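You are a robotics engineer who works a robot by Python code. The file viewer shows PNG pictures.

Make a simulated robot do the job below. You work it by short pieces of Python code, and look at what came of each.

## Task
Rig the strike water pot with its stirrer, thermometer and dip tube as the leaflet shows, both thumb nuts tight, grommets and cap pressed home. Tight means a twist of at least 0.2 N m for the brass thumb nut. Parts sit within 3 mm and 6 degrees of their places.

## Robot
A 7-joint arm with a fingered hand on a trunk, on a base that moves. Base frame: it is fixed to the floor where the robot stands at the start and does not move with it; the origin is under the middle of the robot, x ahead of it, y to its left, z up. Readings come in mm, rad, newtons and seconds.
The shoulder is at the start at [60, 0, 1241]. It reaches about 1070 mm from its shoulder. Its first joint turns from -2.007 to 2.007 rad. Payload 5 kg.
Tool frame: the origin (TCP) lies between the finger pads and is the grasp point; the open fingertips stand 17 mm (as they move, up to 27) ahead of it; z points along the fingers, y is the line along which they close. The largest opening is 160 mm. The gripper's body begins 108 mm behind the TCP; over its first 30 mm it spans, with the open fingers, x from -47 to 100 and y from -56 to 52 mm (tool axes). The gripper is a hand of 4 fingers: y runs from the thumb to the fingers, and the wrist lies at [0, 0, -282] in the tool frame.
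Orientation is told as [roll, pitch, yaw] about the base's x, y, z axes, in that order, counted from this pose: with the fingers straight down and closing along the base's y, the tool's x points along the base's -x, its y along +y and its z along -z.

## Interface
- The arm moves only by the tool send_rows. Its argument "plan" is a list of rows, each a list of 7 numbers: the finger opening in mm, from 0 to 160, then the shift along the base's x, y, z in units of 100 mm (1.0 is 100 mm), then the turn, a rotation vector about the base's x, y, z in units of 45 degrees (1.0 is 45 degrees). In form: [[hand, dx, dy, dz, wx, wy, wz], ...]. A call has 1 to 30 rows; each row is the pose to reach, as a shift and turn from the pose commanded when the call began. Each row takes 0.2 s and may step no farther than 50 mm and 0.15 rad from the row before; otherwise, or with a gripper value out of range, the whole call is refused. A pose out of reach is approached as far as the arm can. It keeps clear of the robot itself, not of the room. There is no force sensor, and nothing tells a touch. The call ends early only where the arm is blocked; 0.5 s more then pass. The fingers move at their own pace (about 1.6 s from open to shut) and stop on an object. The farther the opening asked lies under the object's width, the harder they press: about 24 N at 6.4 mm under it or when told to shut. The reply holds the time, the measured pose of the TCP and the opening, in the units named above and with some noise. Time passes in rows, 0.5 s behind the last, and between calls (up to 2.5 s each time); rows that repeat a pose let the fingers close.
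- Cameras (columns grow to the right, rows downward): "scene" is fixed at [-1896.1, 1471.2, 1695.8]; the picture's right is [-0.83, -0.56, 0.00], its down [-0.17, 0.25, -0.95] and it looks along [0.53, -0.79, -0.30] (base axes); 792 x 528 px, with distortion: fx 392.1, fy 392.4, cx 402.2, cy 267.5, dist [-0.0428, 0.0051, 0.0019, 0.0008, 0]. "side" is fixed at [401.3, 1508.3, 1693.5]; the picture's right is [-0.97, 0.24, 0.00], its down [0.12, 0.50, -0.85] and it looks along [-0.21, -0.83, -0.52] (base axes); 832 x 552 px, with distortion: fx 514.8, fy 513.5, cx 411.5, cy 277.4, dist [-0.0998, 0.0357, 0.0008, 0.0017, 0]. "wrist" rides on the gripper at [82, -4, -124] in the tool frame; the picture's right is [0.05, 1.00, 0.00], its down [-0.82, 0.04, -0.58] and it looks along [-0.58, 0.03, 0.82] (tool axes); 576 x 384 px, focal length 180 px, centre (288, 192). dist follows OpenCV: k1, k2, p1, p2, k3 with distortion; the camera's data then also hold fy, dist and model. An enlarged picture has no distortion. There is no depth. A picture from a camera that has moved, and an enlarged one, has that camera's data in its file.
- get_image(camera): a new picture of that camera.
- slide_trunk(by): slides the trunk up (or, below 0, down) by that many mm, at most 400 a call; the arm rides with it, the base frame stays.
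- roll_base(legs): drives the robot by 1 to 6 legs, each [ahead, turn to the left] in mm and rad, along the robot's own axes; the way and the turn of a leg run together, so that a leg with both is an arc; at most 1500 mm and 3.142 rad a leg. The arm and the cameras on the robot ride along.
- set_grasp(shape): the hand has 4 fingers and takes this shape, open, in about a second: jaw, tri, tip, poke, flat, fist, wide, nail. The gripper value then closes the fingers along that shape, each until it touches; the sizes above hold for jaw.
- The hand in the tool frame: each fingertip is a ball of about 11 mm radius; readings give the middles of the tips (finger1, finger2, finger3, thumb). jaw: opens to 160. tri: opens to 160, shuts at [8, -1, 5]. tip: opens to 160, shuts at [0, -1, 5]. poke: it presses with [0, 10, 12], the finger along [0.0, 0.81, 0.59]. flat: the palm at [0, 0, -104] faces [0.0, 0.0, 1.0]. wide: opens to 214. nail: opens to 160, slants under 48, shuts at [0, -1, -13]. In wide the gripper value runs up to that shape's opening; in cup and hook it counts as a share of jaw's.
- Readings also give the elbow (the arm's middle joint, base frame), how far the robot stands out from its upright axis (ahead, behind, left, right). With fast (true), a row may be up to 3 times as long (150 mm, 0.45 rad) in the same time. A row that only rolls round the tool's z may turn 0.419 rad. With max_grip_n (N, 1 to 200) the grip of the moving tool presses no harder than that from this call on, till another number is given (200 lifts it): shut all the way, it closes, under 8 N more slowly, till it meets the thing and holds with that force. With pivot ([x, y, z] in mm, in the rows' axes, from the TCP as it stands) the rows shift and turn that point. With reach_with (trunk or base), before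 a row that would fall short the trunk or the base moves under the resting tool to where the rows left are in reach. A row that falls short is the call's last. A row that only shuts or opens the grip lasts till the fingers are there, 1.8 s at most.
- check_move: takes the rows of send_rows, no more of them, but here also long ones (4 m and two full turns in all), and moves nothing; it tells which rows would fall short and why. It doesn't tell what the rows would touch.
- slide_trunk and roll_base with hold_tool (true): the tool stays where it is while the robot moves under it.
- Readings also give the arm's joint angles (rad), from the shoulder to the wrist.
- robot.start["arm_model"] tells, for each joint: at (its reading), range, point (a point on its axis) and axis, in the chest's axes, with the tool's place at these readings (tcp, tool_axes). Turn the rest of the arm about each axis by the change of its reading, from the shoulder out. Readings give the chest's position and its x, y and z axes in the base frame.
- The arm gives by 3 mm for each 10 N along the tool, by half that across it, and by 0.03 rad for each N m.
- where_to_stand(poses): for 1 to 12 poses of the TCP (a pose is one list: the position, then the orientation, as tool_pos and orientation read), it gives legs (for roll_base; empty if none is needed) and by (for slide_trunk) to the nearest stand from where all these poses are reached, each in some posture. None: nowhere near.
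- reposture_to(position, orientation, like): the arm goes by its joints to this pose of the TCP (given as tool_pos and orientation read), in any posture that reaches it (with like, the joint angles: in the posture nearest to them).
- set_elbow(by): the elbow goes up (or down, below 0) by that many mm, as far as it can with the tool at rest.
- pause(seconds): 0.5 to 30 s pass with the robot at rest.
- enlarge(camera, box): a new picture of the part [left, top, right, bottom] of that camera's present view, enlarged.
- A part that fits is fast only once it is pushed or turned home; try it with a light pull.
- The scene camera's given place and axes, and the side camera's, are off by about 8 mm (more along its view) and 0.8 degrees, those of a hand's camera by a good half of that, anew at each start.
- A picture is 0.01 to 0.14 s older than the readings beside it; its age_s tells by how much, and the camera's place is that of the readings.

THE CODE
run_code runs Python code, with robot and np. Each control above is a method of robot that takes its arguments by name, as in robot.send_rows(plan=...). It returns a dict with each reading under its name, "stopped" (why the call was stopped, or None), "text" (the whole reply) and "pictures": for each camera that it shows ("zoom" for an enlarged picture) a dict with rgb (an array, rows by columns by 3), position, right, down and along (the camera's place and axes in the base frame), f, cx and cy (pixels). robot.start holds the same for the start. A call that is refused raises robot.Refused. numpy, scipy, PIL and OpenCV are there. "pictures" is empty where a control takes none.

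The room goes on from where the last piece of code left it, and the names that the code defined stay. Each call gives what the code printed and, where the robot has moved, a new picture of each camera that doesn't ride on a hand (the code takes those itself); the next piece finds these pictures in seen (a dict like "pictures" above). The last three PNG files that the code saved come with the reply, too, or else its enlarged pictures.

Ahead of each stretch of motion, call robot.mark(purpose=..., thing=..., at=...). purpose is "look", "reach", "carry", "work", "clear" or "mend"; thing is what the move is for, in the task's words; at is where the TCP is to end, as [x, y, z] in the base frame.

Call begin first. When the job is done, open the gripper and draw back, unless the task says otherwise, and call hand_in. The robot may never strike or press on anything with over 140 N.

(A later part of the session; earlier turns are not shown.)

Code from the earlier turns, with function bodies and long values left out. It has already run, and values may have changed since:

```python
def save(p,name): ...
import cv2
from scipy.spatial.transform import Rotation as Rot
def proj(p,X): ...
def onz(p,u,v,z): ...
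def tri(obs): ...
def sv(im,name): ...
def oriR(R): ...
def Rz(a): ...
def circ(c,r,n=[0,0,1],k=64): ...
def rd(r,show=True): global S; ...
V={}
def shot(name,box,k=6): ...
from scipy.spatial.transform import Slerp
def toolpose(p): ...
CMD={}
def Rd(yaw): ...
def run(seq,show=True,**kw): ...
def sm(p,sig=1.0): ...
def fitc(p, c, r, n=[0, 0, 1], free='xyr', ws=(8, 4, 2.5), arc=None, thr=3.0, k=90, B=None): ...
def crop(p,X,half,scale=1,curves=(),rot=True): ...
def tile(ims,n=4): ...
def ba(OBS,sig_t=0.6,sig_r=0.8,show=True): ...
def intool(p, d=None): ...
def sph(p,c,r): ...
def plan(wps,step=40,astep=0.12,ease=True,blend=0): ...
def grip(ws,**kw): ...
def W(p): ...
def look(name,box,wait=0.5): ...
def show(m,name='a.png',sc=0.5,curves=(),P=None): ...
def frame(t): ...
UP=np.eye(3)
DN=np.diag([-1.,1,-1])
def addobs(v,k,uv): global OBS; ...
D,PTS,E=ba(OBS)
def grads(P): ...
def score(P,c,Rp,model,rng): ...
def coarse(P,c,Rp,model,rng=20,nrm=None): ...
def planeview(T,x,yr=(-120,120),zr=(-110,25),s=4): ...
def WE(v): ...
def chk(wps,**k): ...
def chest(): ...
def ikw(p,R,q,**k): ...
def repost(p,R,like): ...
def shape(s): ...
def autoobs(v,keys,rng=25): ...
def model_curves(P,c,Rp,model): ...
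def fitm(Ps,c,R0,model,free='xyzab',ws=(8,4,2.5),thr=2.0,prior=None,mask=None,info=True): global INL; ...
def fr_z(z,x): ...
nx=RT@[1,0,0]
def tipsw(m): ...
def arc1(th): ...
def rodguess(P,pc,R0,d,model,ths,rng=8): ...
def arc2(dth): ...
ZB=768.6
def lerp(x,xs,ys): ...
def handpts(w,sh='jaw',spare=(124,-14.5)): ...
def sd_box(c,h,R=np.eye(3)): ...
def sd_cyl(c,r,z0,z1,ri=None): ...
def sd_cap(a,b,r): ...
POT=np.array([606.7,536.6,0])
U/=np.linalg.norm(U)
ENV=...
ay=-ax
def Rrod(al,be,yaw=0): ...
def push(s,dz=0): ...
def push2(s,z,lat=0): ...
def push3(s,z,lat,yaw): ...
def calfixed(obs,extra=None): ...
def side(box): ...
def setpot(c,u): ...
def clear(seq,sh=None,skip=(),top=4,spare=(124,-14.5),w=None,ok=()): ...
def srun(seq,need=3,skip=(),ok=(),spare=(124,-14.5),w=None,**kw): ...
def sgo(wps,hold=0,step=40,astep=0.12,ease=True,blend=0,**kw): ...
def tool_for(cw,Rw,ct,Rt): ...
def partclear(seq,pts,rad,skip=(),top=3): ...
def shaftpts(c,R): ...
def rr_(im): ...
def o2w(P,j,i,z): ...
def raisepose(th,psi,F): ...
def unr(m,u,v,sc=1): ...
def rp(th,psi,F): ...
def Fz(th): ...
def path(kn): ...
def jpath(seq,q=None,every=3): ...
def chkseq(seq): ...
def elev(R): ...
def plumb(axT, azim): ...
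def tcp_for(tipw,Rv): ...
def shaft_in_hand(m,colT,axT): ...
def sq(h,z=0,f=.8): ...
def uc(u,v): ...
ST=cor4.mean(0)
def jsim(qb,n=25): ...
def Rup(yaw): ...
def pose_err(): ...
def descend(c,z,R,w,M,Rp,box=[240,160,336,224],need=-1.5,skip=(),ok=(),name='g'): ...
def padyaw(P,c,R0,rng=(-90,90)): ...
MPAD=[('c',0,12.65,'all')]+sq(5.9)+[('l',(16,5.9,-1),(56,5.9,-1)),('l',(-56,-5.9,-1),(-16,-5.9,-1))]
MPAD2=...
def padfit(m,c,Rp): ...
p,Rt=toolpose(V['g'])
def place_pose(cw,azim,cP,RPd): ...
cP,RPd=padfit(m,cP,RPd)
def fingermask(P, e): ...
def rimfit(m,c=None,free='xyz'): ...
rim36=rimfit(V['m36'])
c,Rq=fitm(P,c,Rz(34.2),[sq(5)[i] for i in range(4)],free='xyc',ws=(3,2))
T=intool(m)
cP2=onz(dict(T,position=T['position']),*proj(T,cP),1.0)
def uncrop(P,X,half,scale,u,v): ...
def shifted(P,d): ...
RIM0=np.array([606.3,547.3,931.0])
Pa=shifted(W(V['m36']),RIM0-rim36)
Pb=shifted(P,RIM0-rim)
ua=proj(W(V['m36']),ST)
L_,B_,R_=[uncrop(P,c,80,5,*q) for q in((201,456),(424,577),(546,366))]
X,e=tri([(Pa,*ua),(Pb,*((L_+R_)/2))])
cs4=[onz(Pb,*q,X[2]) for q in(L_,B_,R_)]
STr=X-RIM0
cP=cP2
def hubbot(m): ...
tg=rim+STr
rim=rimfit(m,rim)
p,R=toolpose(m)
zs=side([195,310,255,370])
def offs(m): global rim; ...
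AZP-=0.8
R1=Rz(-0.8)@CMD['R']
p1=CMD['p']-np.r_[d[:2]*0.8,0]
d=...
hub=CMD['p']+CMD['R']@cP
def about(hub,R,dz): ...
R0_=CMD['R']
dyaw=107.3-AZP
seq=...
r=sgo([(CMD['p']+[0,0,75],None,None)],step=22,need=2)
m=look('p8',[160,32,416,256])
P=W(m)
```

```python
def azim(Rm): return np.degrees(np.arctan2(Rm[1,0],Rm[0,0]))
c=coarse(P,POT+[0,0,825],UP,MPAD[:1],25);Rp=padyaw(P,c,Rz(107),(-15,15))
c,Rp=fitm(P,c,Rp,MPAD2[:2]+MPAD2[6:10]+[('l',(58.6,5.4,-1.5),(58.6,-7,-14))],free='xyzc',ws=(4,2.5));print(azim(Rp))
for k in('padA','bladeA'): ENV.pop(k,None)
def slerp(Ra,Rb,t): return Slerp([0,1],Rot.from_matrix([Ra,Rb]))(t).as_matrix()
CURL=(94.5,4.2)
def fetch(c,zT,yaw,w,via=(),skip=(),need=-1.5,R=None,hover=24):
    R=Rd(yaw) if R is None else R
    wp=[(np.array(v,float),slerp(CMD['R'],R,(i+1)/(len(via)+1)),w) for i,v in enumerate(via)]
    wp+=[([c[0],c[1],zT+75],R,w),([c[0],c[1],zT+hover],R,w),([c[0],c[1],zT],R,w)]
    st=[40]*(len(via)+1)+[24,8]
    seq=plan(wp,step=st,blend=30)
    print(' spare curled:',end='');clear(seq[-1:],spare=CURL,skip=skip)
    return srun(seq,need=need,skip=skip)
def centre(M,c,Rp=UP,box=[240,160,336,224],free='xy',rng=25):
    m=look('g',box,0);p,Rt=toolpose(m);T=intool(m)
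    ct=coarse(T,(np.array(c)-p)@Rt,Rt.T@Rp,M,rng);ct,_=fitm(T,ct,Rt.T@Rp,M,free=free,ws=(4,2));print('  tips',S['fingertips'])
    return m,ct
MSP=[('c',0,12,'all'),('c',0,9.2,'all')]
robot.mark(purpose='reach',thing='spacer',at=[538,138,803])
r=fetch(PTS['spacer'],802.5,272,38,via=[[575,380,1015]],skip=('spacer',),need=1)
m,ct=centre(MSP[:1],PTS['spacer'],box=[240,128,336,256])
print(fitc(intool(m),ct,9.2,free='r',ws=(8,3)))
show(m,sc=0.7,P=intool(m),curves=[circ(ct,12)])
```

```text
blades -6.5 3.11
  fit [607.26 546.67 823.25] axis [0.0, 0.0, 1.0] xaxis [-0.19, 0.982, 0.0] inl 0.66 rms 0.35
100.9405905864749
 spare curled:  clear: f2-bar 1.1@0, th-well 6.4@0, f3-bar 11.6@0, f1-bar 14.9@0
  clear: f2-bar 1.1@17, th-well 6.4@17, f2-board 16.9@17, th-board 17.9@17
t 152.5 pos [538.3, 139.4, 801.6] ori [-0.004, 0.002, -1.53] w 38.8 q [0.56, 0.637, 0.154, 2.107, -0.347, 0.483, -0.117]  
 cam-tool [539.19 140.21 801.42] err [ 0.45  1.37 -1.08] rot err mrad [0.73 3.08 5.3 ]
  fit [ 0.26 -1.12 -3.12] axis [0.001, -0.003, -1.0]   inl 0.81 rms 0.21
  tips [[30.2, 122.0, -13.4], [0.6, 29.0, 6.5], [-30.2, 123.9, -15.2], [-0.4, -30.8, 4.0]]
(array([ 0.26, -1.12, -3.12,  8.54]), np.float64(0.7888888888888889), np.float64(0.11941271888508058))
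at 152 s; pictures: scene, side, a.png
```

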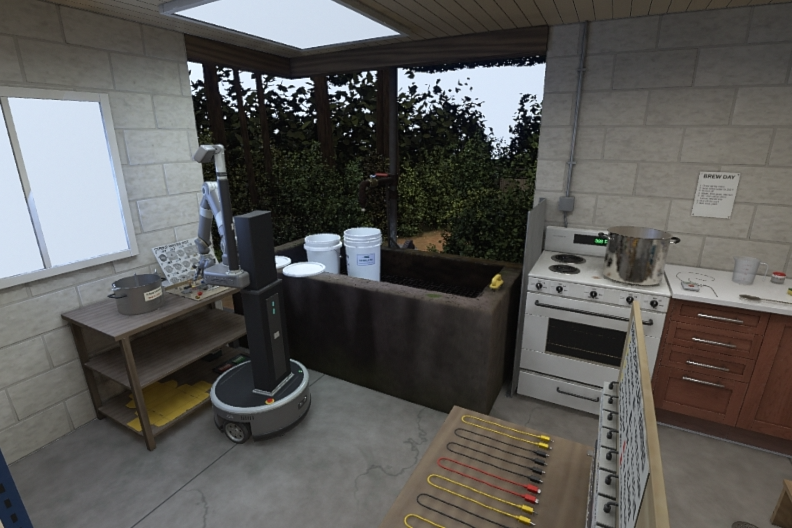

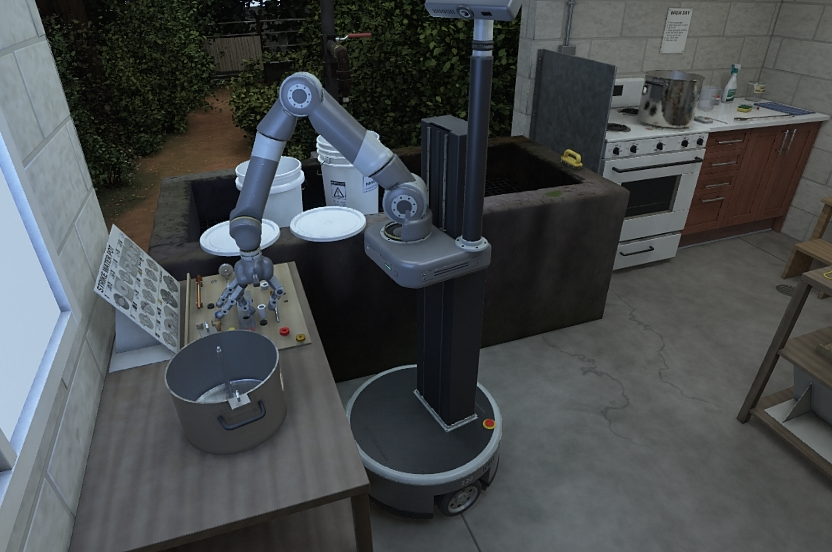

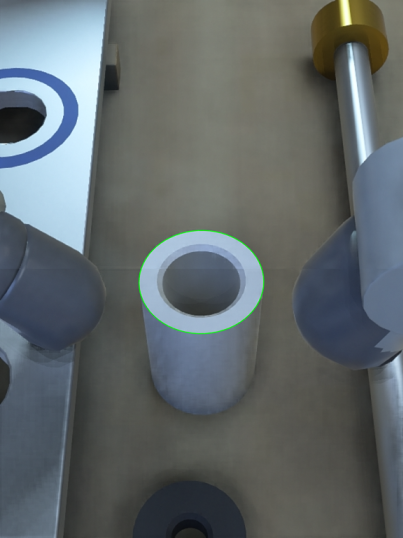

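```python
def close(ct,ws,lift=(2,6,12),dz=0,tol=0.7):
    d=np.array([ct[0],ct[1]+0.5,0]);d[np.abs(d)<tol]=0
    p=CMD['p']+CMD['R']@d+[0,0,dz]
    r=run([(p,CMD['R'],w) for w in ws],show=False);print('  closed',r['fingertips'],r['width'])
    r=run([(p+[0,0,h],CMD['R'],ws[-1]) for h in lift],show=False);print('  lifted',r['fingertips'],r['width'])
def inhand(M,ct,Rt=DN,box=[240,128,336,256],free='xyzab',rng=20,name='h',m=None):
    m=look(name,box,0) if m is None else m;T=intool(m);c=coarse(T,ct,Rt,M,rng);c,R_=fitm(T,c,Rt,M,free=free,ws=(5,3,2),prior=[1,1,1,1,1,1]);return m,c,R_
MSP=[('c',0,12,(-50,50)),('c',0,12,(130,230)),('c',0,8.54,'all'),('c',-36,12,'near'),('s',-34,-22,12)]
close(ct,[31,27,19])
m,cP,RPd=inhand(MSP,ct)
assert INL>0.5
robot.mark(purpose='carry',thing='spacer',at=[606,548,940]);ENV.pop('spacer')
def level(RPd,yaw):
    # tool orientation that holds the part's axis upright, near the given yaw
    R=Rd(yaw);a=R@RPd[:,2];return Rot.align_vectors([[0,0,1]],[a])[0].as_matrix()@R
HB=36
def hubbot(m): p,R=toolpose(m);return p+R@(cP-HB*RPd[:,2])
R1=level(RPd,300);p1=RIM0+STr+[0,0,10+40+HB]-R1@cP
r=sgo([(CMD['p']+[0,5,90],None,None),(np.array([570,340,1050.]),slerp(CMD['R'],R1,.6),None),(p1+[0,-40,6],R1,None),(p1,R1,None)],blend=45,spare=CURL,need=0.5)
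m=look('s1',[32,0,544,256]);m,cP,RPd=inhand(MSP,cP,RPd,m=m);rim=rimfit(m,RIM0);P=W(m);p,R=toolpose(m)
sv(np.hstack([crop(P,hubbot(m),200,2,model_curves(P,p+R@cP,R@RPd,MSP)),crop(P,rim+STr,80,5)]),'a.png')
```

```text
closed [[30.2, 106.9, -1.2], [0.7, 18.2, 3.1], [-30.8, 104.7, 0.5], [0.2, -21.5, 2.8]] 23.3
  lifted [[30.5, 93.5, 4.1], [0.4, 18.3, 5.7], [-30.1, 94.6, 3.8], [-0.2, -22.7, 3.2]] 22.7
  fit [ 0.03 -0.96 -2.56] axis [-0.006, 0.02, -1.0]   inl 0.87 rms 0.17
  clear: 
t 158.6 pos [605.1, 549.3, 1054.0] ori [0.018, -0.007, -1.045] w 22.7 q [-0.01, 0.581, 0.452, 1.426, -0.67, 1.395, -0.147]  
 cam-tool [ 605.29  549.85 1052.53] err [-1.09  1.05 -0.01] rot err mrad [-4.45  1.14  3.08]
  fit [-0.13 -0.74 -2.53] axis [-0.007, 0.029, -1.0]   inl 0.79 rms 0.18
  rim [605.8  547.71 930.72] n 498 sd [0.03 0.03 0.06]
at 159 s; pictures: scene, side, a.png
```

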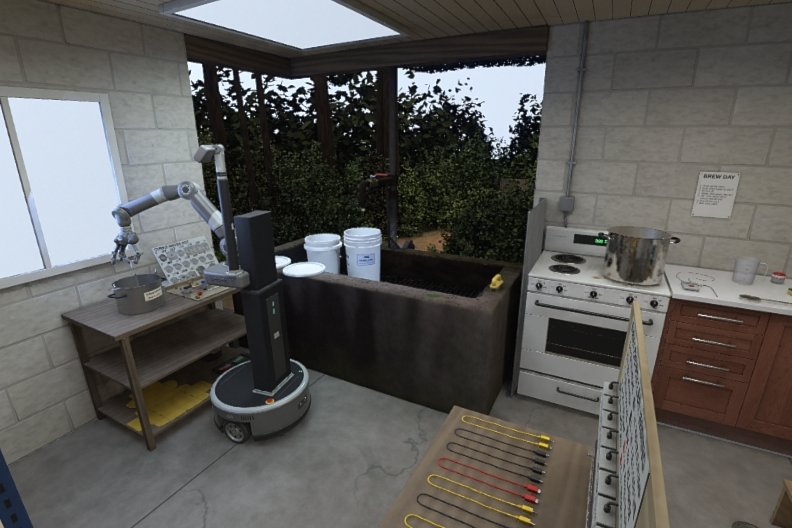

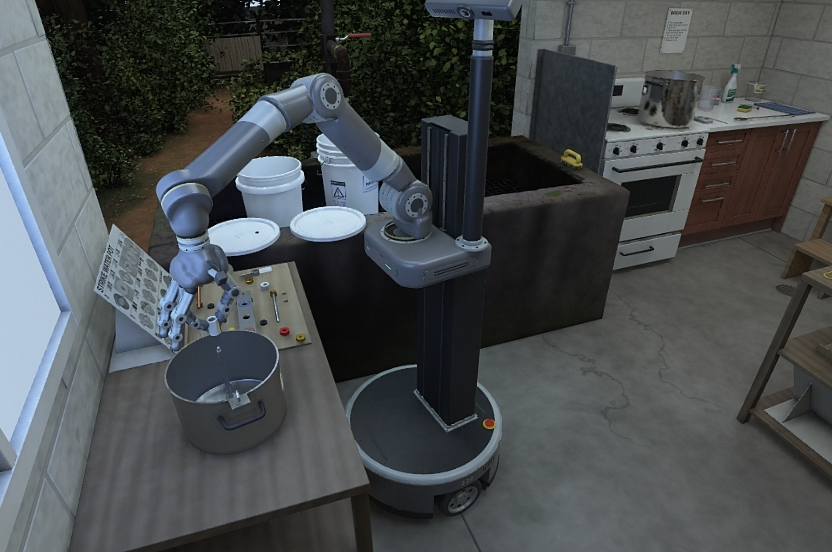

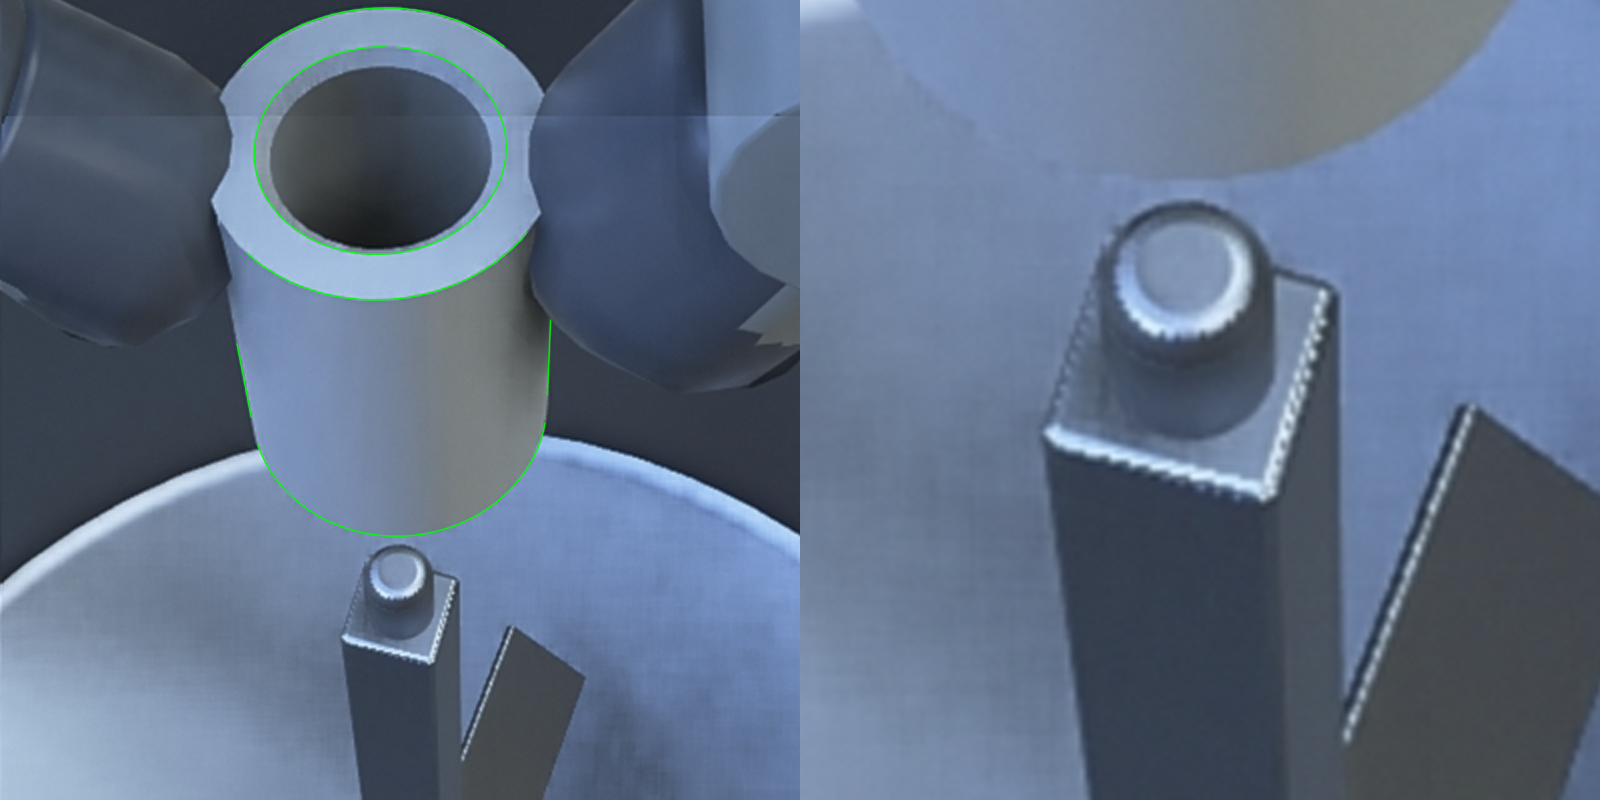

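```python
L_,B_,R_=[uncrop(P,rim+STr,80,5,*q) for q in((241,433),(471,507),(540,290))]
STr=onz(P,*((L_+R_)/2),rim[2]+STr[2])-rim;print(STr)
def aim(gap,R1,tgt,m,k=0.6):
    # move so that the held part's foot comes to gap over tgt; k: share of the present tracking error kept
    e=toolpose(m)[0]-CMD['p'];return tgt+[0,0,gap]-R1@(cP-HB*RPd[:,2])-k*np.r_[e[:2],0]
R1=level(RPd,300)
r=sgo([(aim(20,R1,rim+STr,m),R1,None),(aim(6,R1,rim+STr,m),R1,None)],step=[14,6],spare=CURL,skip=('shaft',))
m=look('s2',[32,0,544,320],0);d=offs(m)
p1=CMD['p']-np.r_[d[:2]*0.85,0]
assert np.linalg.norm(d[:2])<3.3
r=run([(p1-[0,0,h],R1,19) for h in(1.5,3.5,5.5,7.5,10,13)])
m=look('s3',[32,0,544,320],0);d=offs(m);m,c2,R2=inhand(MSP,cP,RPd,m=m)
sv(crop(intool(m),[0,0,20],230,1.3),'a.png')
```

```text
[ 0.25 -0.06 38.09]
  clear: 
t 160.6 pos [606.6, 546.8, 1007.5] ori [0.026, -0.005, -1.044] w 22.7 q [-0.007, 0.62, 0.443, 1.489, -0.648, 1.262, -0.087]  
 cam-tool [ 606.75  548.18 1007.15] err [-1.09  0.78 -1.15] rot err mrad [1.81 3.49 3.71]
  rim [606.23 547.96 930.54] n 474 sd [0.02 0.02 0.04]
  hub bottom - shaft top [-0.49 -0.17  5.03]
t 162.3 pos [608.7, 546.3, 995.3] ori [0.026, -0.005, -1.044] w 22.7 q [0.009, 0.639, 0.466, 1.501, -0.665, 1.236, -0.061]  
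 cam-tool [607.82 548.04 994.48] err [-0.44  0.51 -0.82] rot err mrad [0.95 1.84 3.16]
  rim [606.64 547.99 930.46] n 457 sd [0.02 0.03 0.04]
  hub bottom - shaft top [ 0.21 -0.36 -7.55]
  fit [-0.14 -0.75 -2.54] axis [-0.008, 0.029, -1.0]   inl 0.82 rms 0.15
at 162 s; pictures: scene, side, a.png
```

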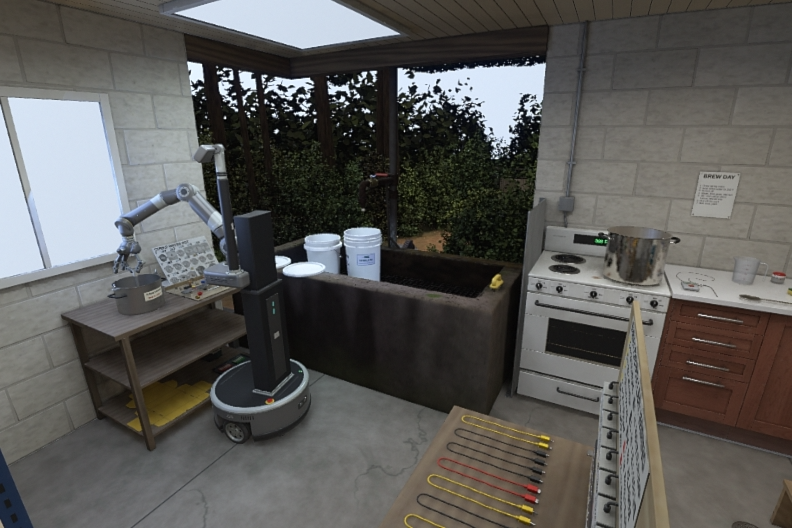

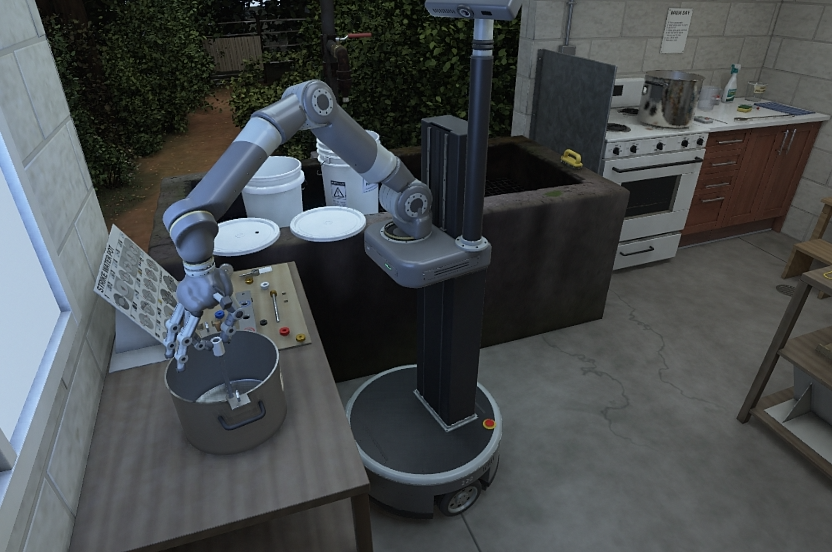

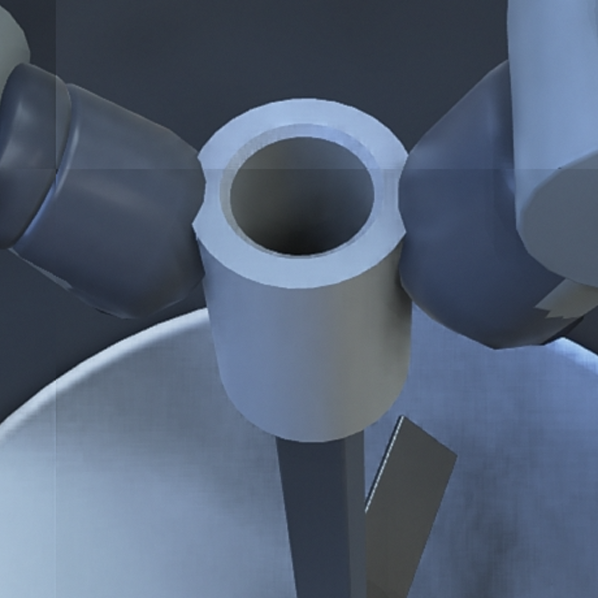

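```python
r=sgo([([CMD['p'][0],CMD['p'][1],940],None,None)],step=12,skip=('shaft',),need=2,show=False)
robot.mark(purpose='clear',thing='spacer',at=[606,548,1020])
r=grip([25,36],show=False)
r=sgo([(CMD['p']+[0,0,75],None,None)],step=22,need=2)
m=look('s4',[224,64,352,192],0);P=W(m)
c=coarse(P,POT+[0,0,859.3],UP,MSP[:3],25);c,_=fitm(P,c,UP,MSP[:4],free='xyz',ws=(4,2))
im1=crop(P,POT+[0,0,880],300,1)
assert abs(c[2]-859.3)<3
ENV['dial']=sd_cyl([668.5,-146],23.5,ZB,815) if False else (lambda X: np.maximum(np.hypot((X-[668.5,-146,791.5])@nx,X[:,2]-791.5)-23.5,np.abs((X-[668.5,-146,791.5])@ay)-7))
robot.mark(purpose='reach',thing='second paddle',at=[564,-131,785])
r=fetch(PTS['padB'],785.2,222,38,via=[[590,380,1015],[575,50,930]],skip=('padB','bladeB'))
m,ct=centre(MPAD[:1],PTS['padB'],box=[240,128,336,256]);T=intool(m);Rt=padyaw(T,ct,DN@Rz(180-29),(-10,10));print(Rt[:,0])
sv(np.hstack([im1,crop(T,ct,300,1,model_curves(T,ct,Rt,MPAD))]),'a.png')
```

```text
clear: f1-pot 15.7@6, f3-pot 16.1@6, th-pot 67.6@6, f2-pot 73.7@6
  clear: f2-shaft 10.9@0, th-shaft 11.1@0, f1-pot 25.4@0, f3-pot 25.8@0
t 167.1 pos [607.9, 549.4, 1014.0] ori [0.029, -0.006, -1.044] w 35.8 q [-0.003, 0.618, 0.452, 1.482, -0.656, 1.276, -0.089]  
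 cam-tool [ 606.27  548.25 1012.92] err [-1.99  0.72 -2.08] rot err mrad [0.36 2.   2.79]
  fit [606.24 545.1  862.57] axis [0.0, 0.0, 1.0]   inl 0.58 rms 0.18
Traceback (most recent call last):
  File "code82", line 9, in <module>
    assert abs(c[2]-859.3)<3
           ^^^^^^^^^^^^^^^^^
AssertionError
at 167 s; pictures: scene, side, 823_zoom.png, 824_zoom.png, 825_zoom.png
```

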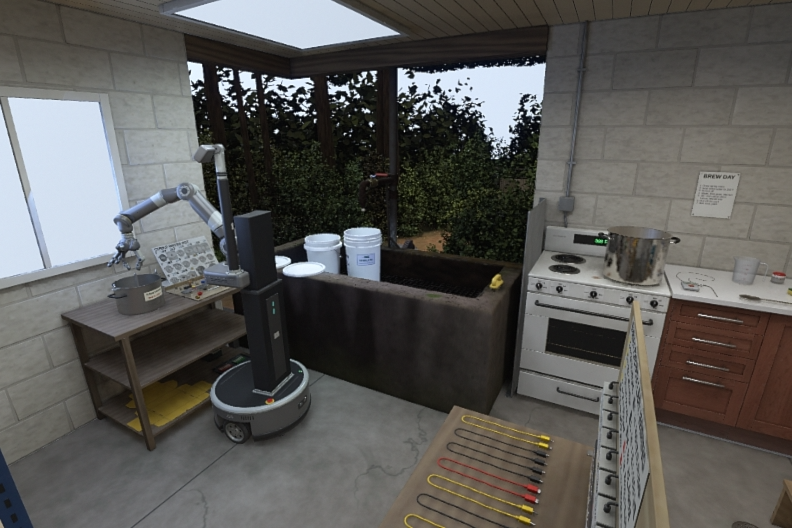

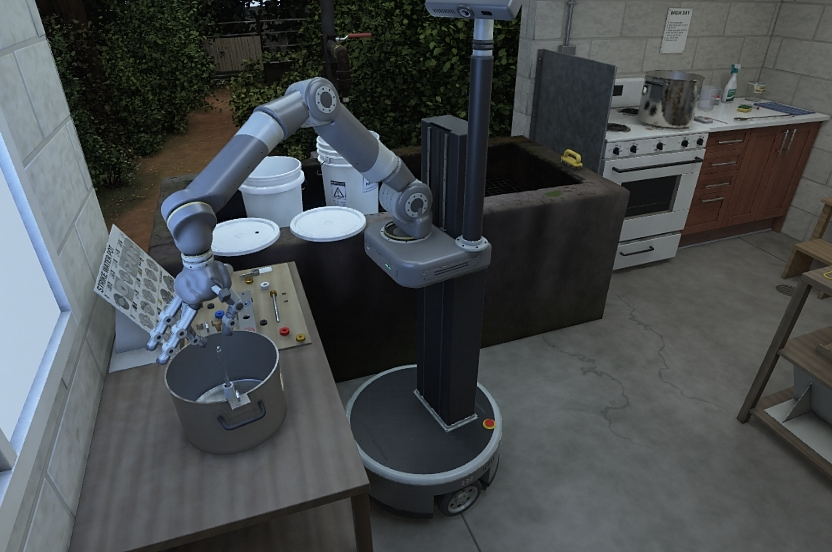

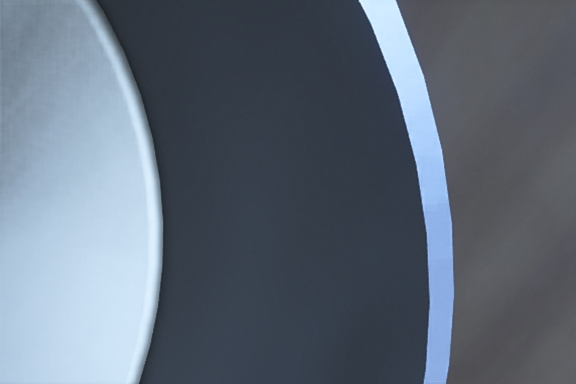

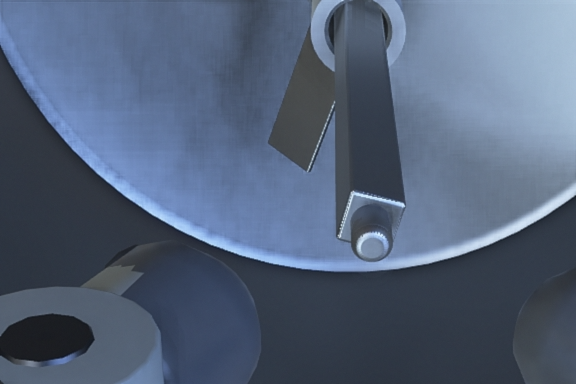

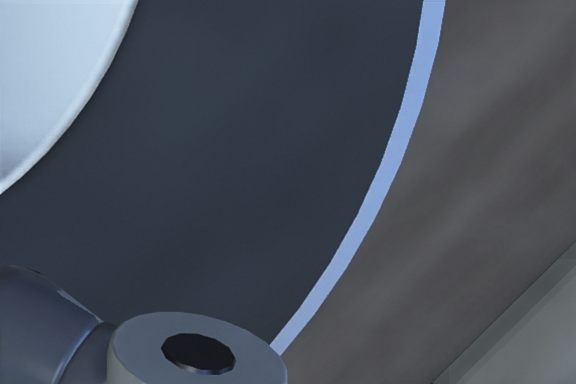

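```python
m=shot('s4',[32,0,544,256]);P=W(m);rim=rimfit(m,RIM0)
c,_=fitm(P,c,UP,MSP[:4],free='xyz',ws=(4,2))
c1=np.r_[c[:2],823.3];c1=coarse(P,c1,Rz(101),MPAD2[6:10],10);c1,Rp=fitm(P,c1,Rz(101),MPAD2[6:10]+[('l',(58.6,5.4,-1.5),(58.6,-7,-14)),('c',0,12.65,(-60,60))],free='xyzc',ws=(4,2.5));print(azim(Rp))
zs=side([205,360,265,410])
sv(np.hstack([crop(P,POT+[0,0,835],138,2,[circ(c-[0,0,36],12)]),np.asarray(zs['rgb'])[:552] if zs['rgb'].shape[0]==552 else cv2.resize(np.asarray(zs['rgb']),(832,552))]),'a.png')
```

```text
rim [605.3  546.44 930.63] n 447 sd [0.02 0.03 0.04]
  fit [606.23 545.12 862.62] axis [0.0, 0.0, 1.0]   inl 0.57 rms 0.18
  fit [606.2  545.22 822.05] axis [0.0, 0.0, 1.0] xaxis [-0.189, 0.982, 0.0] inl 0.77 rms 0.28
100.8914543679049
at 167 s; pictures: a.png
```

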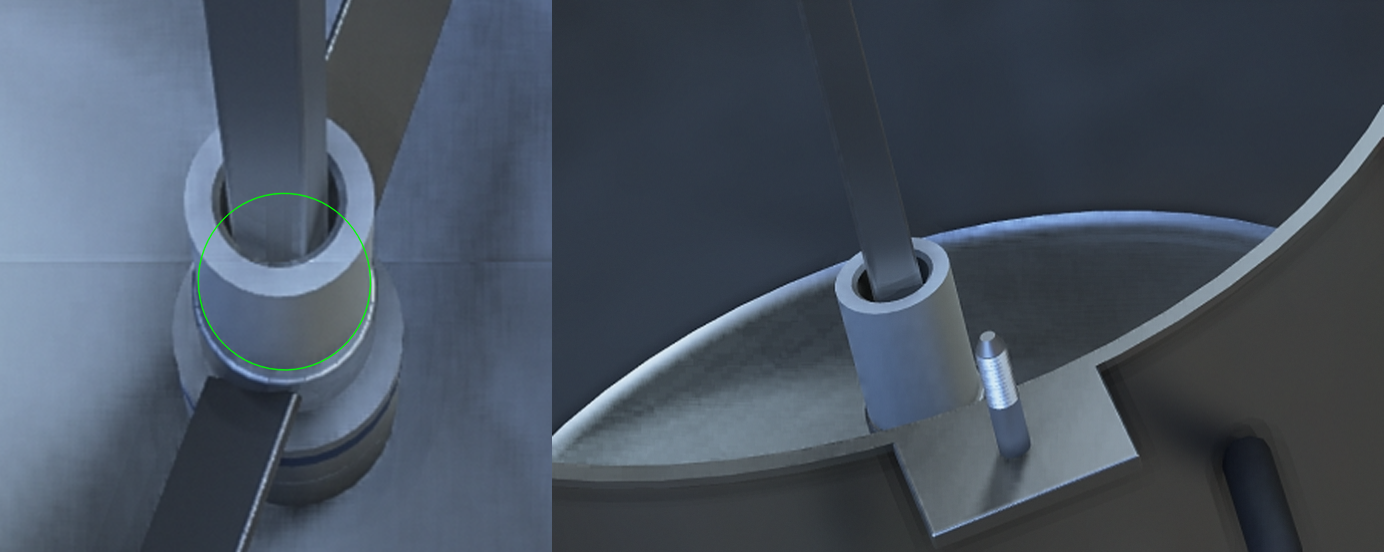

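```python
ENV['dial']=lambda X: np.maximum(np.hypot((X-[668.5,-146,791.5])@nx,X[:,2]-791.5)-23.5,np.abs((X-[668.5,-146,791.5])@ay)-7)
robot.mark(purpose='reach',thing='second paddle',at=[564,-131,785])
r=fetch(PTS['padB'],785.2,222,38,via=[[590,380,1015],[575,50,930]],skip=('padB','bladeB'))
m,ct=centre(MPAD[:1],PTS['padB'],box=[240,128,336,256]);T=intool(m);Rt=padyaw(T,ct,DN@Rz(180-29),(-10,10));print(Rt[:,0])
sv(crop(T,ct,280,1,model_curves(T,ct,Rt,MPAD)),'a.png')
```

```text
spare curled:  clear: f2-board -0.4@0, th-board 0.6@0, f1-board 5.5@0, f2-table 5.6@0
  clear: f2-board -0.4@24, th-board 0.6@24, f2-table 5.6@24, th-table 6.6@24
t 172.2 pos [564.8, -132.0, 786.0] ori [0.001, 0.0, -2.404] w 37.8 q [0.915, 0.853, 0.021, 1.663, -0.215, 0.724, 0.044]  
 cam-tool [ 565.14 -131.51  786.06] err [1.17 0.1  0.86] rot err mrad [-2.94 -0.17  3.71]
  fit [ 0.68 -1.57  2.22] axis [-0.002, 0.002, -1.0]   inl 0.33 rms 0.41
  tips [[29.7, 124.6, -15.2], [0.6, 29.5, 5.9], [-29.8, 124.3, -15.0], [0.1, -32.9, 4.2]]
  blades -0.5 3.25
[0.87 0.49 0.  ]
at 172 s; pictures: scene, side, a.png
```

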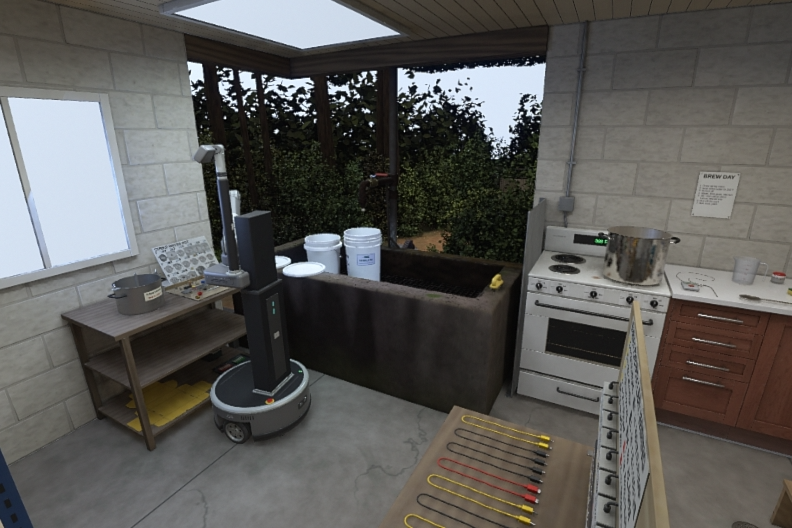

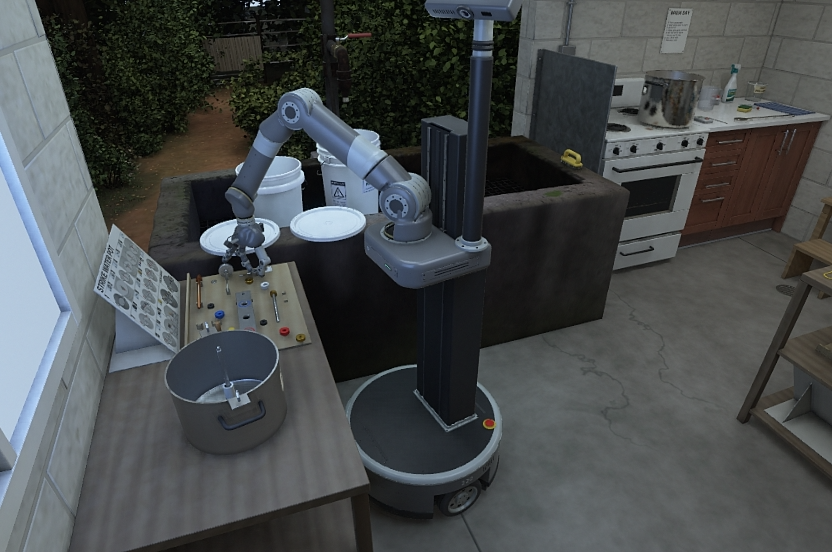

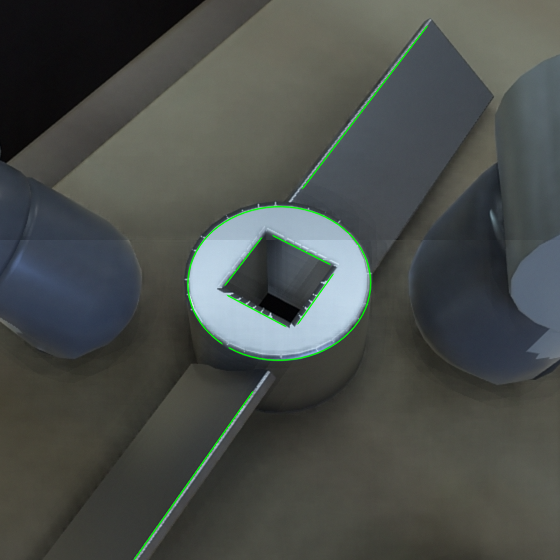

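```python
close(ct,[31,27,20],dz=-0.6)
m=look('g2',[240,128,336,256],0);cP,RPd=padfit(m,ct,Rt)
assert INL>0.4 and np.linalg.norm(cP-ct)<5
cP=onz(intool(m),*proj(intool(m),cP),1.2);HB=15.3
robot.mark(purpose='carry',thing='second paddle',at=[606,547,940])
for k in('padB','bladeB'): ENV.pop(k,None)
AZP=100.9;p1,R1=place_pose(RIM0+STr+[0,0,10+45+15.3],AZP,cP,RPd);print(oriR(R1))
wp=[(CMD['p']+[0,5,70],None,None),(np.array([580,250,1030.]),slerp(CMD['R'],R1,.65),None),(p1+[0,-40,8],R1,None),(p1,R1,None)]
r=sgo(wp,blend=45,spare=CURL,need=0.5)
m=look('p3',[32,0,544,256]);c2,RPd=padfit(m,cP,RPd);cP=onz(intool(m),*proj(intool(m),c2),1.2);rim=rimfit(m,RIM0);P=W(m);p,R=toolpose(m)
sv(np.hstack([crop(P,p+R@cP,300,1,model_curves(P,p+R@c2,R@RPd,MPAD2)),crop(P,rim+STr,60,5)]),'a.png')
```

```text
closed [[30.1, 102.9, 1.9], [-0.3, 16.4, 3.3], [-29.6, 101.7, 1.6], [-0.6, -23.8, 2.3]] 26.5
  lifted [[30.6, 95.6, 4.5], [-0.1, 18.5, 4.1], [-30.3, 95.0, 4.6], [0.6, -23.0, 2.9]] 25.4
  blades 2.5 3.21
  fit [ 2.23 -2.12 -0.78] axis [-0.008, 0.016, -1.0] xaxis [0.895, 0.445, -0.0] inl 0.50 rms 0.37
[ 0.02 -0.01 -0.92]
  clear: f1-dial 9.9@0, f2-board 28.3@0, th-board 29.3@0, f1-board 31.0@0
t 179.5 pos [611.4, 547.9, 1042.4] ori [0.015, -0.009, -0.925] w 24.9 q [0.016, 0.611, 0.489, 1.424, -0.698, 1.379, -0.246]  
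 cam-tool [ 609.64  548.58 1041.47] err [0.92 0.85 0.84] rot err mrad [-1.3   1.15 -5.73]
  blades 0.5 3.46
  fit [ 0.46 -2.09  1.07] axis [-0.01, 0.018, -1.0] xaxis [0.896, 0.444, -0.001] inl 0.41 rms 0.27
  rim [605.29 547.05 931.07] n 498 sd [0.03 0.02 0.04]
at 180 s; pictures: scene, side, a.png
```

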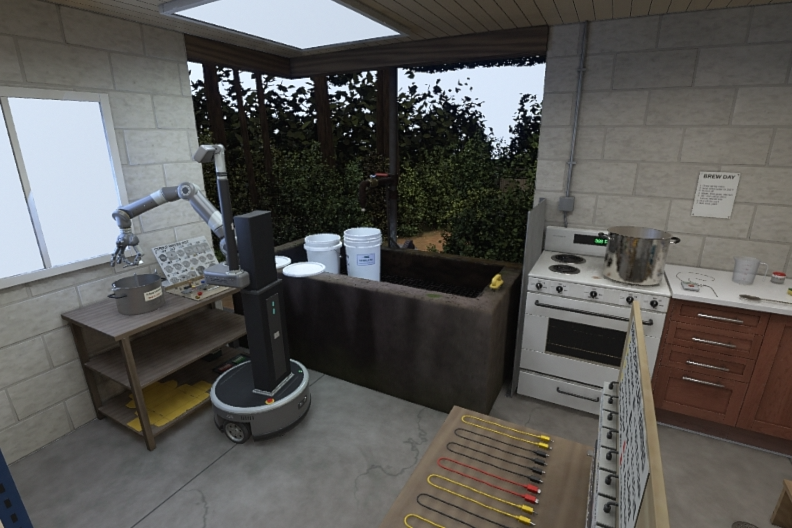

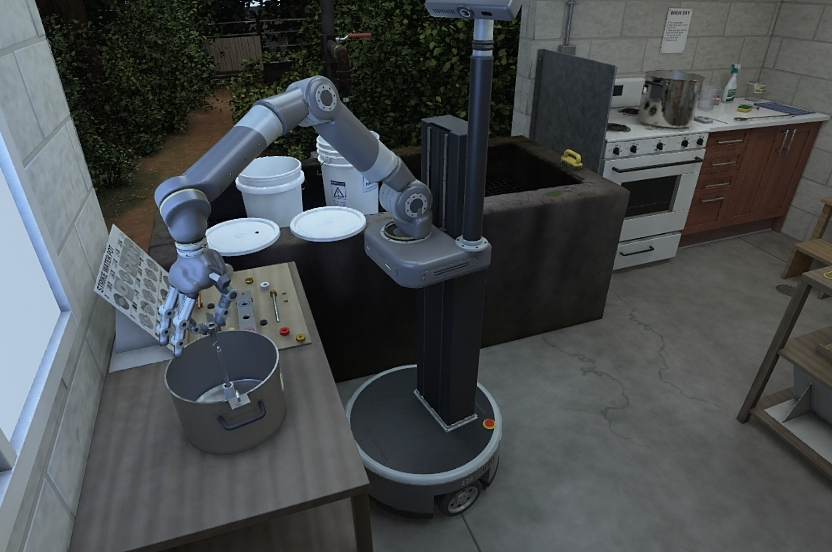

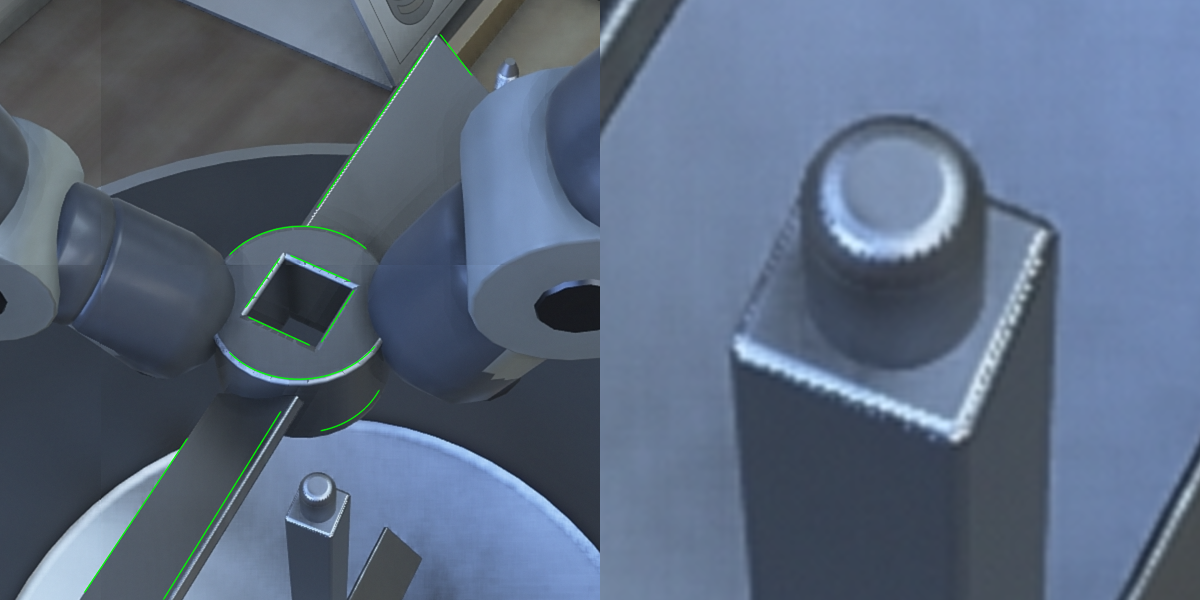

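```python
def sqaz(P,uvs,z): X=[onz(P,*q,z) for q in uvs];a=[np.degrees(np.arctan2(*(X[i+1]-X[i])[1::-1]))%90 for i in range(len(X)-1)];return X,a
Xs,a1=sqaz(P,[uncrop(P,rim+STr,60,5,*q) for q in((131,345),(361,445),(459,226))],rim[2]+STr[2])
hubw=p+R@cP
Xh,a2=sqaz(P,[uncrop(P,hubw,300,1,*q) for q in((286,254),(358,287),(316,349),(243,316),(286,254))],hubw[2]);print(a1,a2,azim(R@RPd),np.mean(Xh[:4],0)-hubw)
STr=(Xs[0]+Xs[2])/2-rim;print(STr);cP=(np.mean(Xh[:4],0)-p)@R
dy=np.mean(a1)-(np.mean(a2)+azim(R@RPd)%90)/2;print('turn',dy)
R1=Rz(dy-0.3)@CMD['R']
r=sgo([(aim(14,R1,rim+STr,m),R1,None)],step=14,spare=CURL,skip=('shaft',))
m=look('p4',[32,0,544,320],0);d=offs(m);p1=CMD['p']-np.r_[d[:2],0]
r=run([(p1-[0,0,h],R1,20) for h in(1.5,5,d[2]-3.5)])
m=look('p5',[32,0,544,320],0);d=offs(m);p1=CMD['p']-np.r_[d[:2]*0.8,0]
assert np.linalg.norm(d[:2])<1.6
r=run([(p1-[0,0,h],R1,20) for h in(1,2.5,4,5.5,7.5)])
m=look('p6',[32,0,544,320],0);d=offs(m)
sv(np.hstack([crop(intool(V['p5']),[0,0,20],230,1.3),crop(intool(m),[0,0,20],230,1.3)]),'a.png')
```

```text
[np.float64(14.555938532144637), np.float64(15.292159480873437)] [np.float64(9.271762164595401), np.float64(8.665688060007469), np.float64(10.980247379179549), np.float64(10.247261890672306)] 100.62234024713862 [-0.37  0.15  0.  ]
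[ 0.54 -0.48 38.09]
turn 4.717258946132885
  clear: 
t 181.5 pos [607.4, 548.5, 999.4] ori [0.019, -0.008, -0.844] w 24.9 q [0.024, 0.646, 0.494, 1.487, -0.689, 1.262, -0.257]  
 cam-tool [607.61 549.05 997.97] err [-0.04  2.07 -1.72] rot err mrad [ 1.75 -3.65 -1.92]
  rim [606.4  547.87 930.09] n 460 sd [0.03 0.03 0.03]
  hub bottom - shaft top [-1.47  0.72 13.25]
t 182.3 pos [609.0, 546.7, 989.7] ori [0.019, -0.008, -0.845] w 24.9 q [0.024, 0.656, 0.49, 1.496, -0.688, 1.241, -0.248]  
 cam-tool [608.68 546.   989.43] err [-0.43 -0.26 -0.51] rot err mrad [ 1.29 -2.58 -3.51]
  rim [606.74 546.04 930.42] n 491 sd [0.02 0.02 0.03]
  hub bottom - shaft top [-0.76 -0.5   4.38]
t 183.6 pos [609.9, 547.7, 981.0] ori [0.02, -0.009, -0.844] w 24.9 q [0.021, 0.667, 0.487, 1.497, -0.688, 1.223, -0.239]  
 cam-tool [608.4  548.04 981.91] err [-1.33  1.38 -0.53] rot err mrad [ 0.34 -3.   -2.46]
  rim [605.31 547.   930.94] n 443 sd [0.02 0.02 0.03]
  hub bottom - shaft top [ 0.4   0.56 -3.66]
at 184 s; pictures: scene, side, a.png
```

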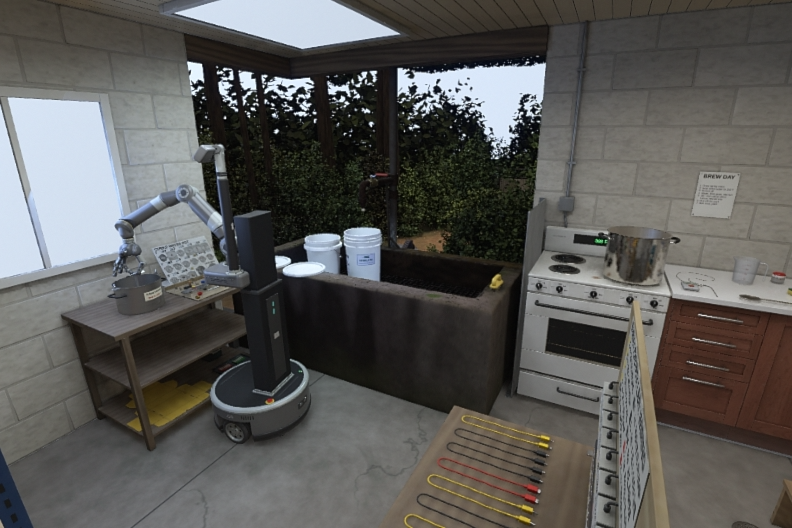

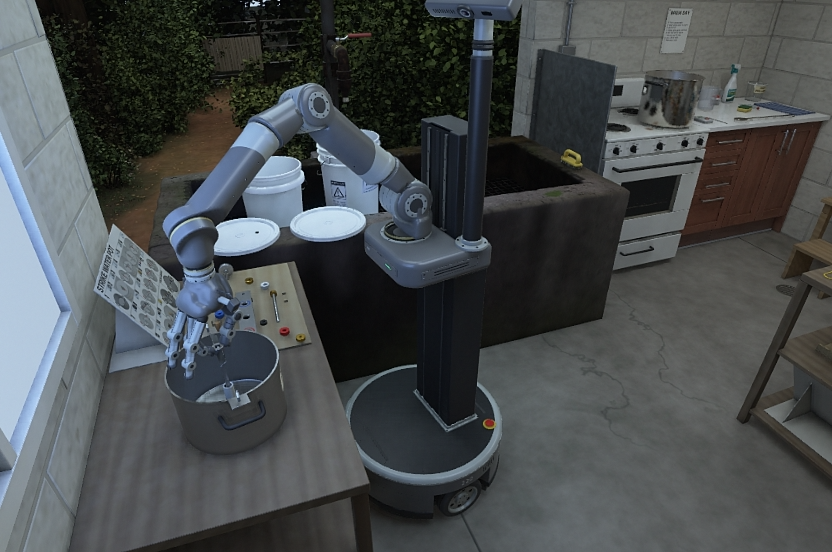

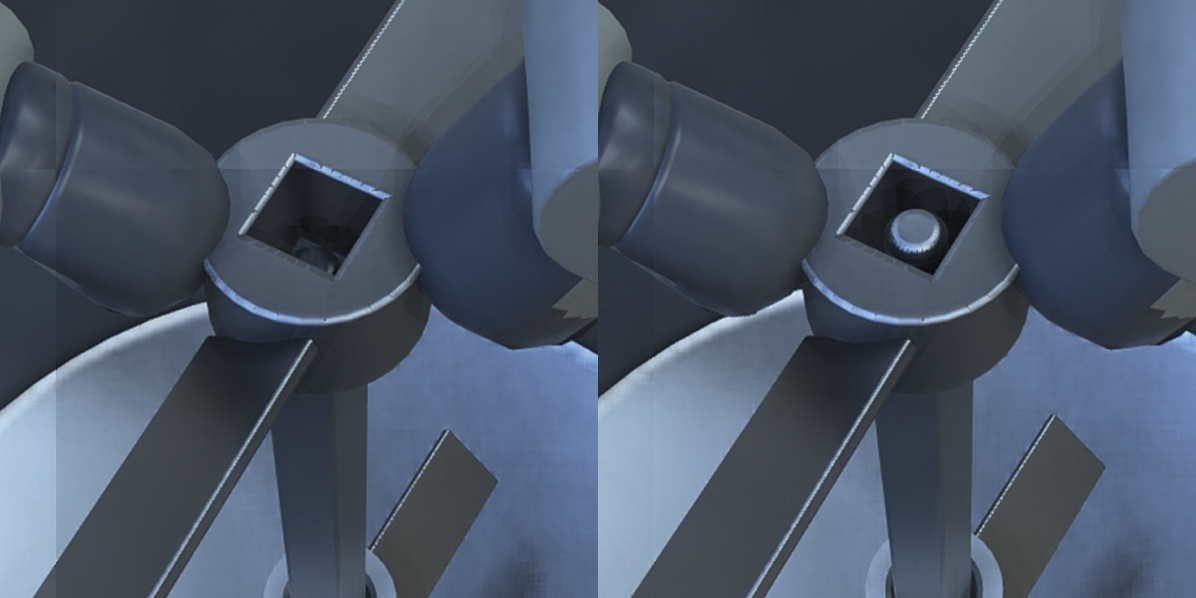

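```python
hub=CMD['p']+CMD['R']@cP;R0_=CMD['R'];H_=CMD['p'][2]-939
seq=[(about(hub,Rz(4*t)@R0_,-H_*h),Rz(4*t)@R0_,20) for h,t in((.07,0),(.18,0),(.33,.2),(.5,.4),(.68,.6),(.84,.8),(.95,1),(1,1))]
r=srun(seq,need=2,skip=('shaft',),show=False)
robot.mark(purpose='clear',thing='second paddle',at=[606,548,1020])
r=grip([28,36],show=False)
r=sgo([(CMD['p']+[0,0,75],None,None)],step=22,need=2)
m=look('p8',[32,0,544,256]);P=W(m);rim=rimfit(m,RIM0)
c=coarse(P,POT+[0,0,875],UP,MPAD[:1],25);Rp=padyaw(P,c,Rz(107),(-15,15))
c,Rp=fitm(P,c,Rp,MPAD2[:2]+MPAD2[6:10]+[('l',(58.6,5.4,-1.5),(58.6,-7,-14))],free='xyzc',ws=(4,2.5));print(azim(Rp))
zs=side([205,355,265,405])
sv(np.hstack([crop(P,POT+[0,0,875],345,.8),cv2.resize(np.asarray(zs['rgb']),(832,552))]),'a.png')
for s in(1,-1): print(proj(P,rim+s*139.7*U+[0,0,29]))
```

```text
clear: f1-pot 13.1@7, f3-pot 13.7@7, th-pot 68.0@7, f2-pot 72.3@7
  clear: th-shaft 10.6@0, f2-shaft 11.5@0, f1-pot 22.8@0, f3-pot 23.3@0
t 188.5 pos [609.2, 545.7, 1013.4] ori [0.015, -0.009, -0.772] w 35.8 q [0.042, 0.639, 0.517, 1.463, -0.709, 1.311, -0.351]  
 cam-tool [ 610.7   546.64 1013.22] err [ 1.05 -0.17 -0.78] rot err mrad [-1.14 -0.07  0.75]
  rim [606.93 546.95 930.73] n 523 sd [0.03 0.03 0.05]
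  blades 4.0 2.92
  fit [607.3  546.56 876.66] axis [0.0, 0.0, 1.0] xaxis [-0.362, 0.932, 0.0] inl 0.53 rms 0.34
111.21073348604067
[1223.68 1408.5 ]
[2154.34  -50.34]
at 189 s; pictures: scene, side, a.png
```

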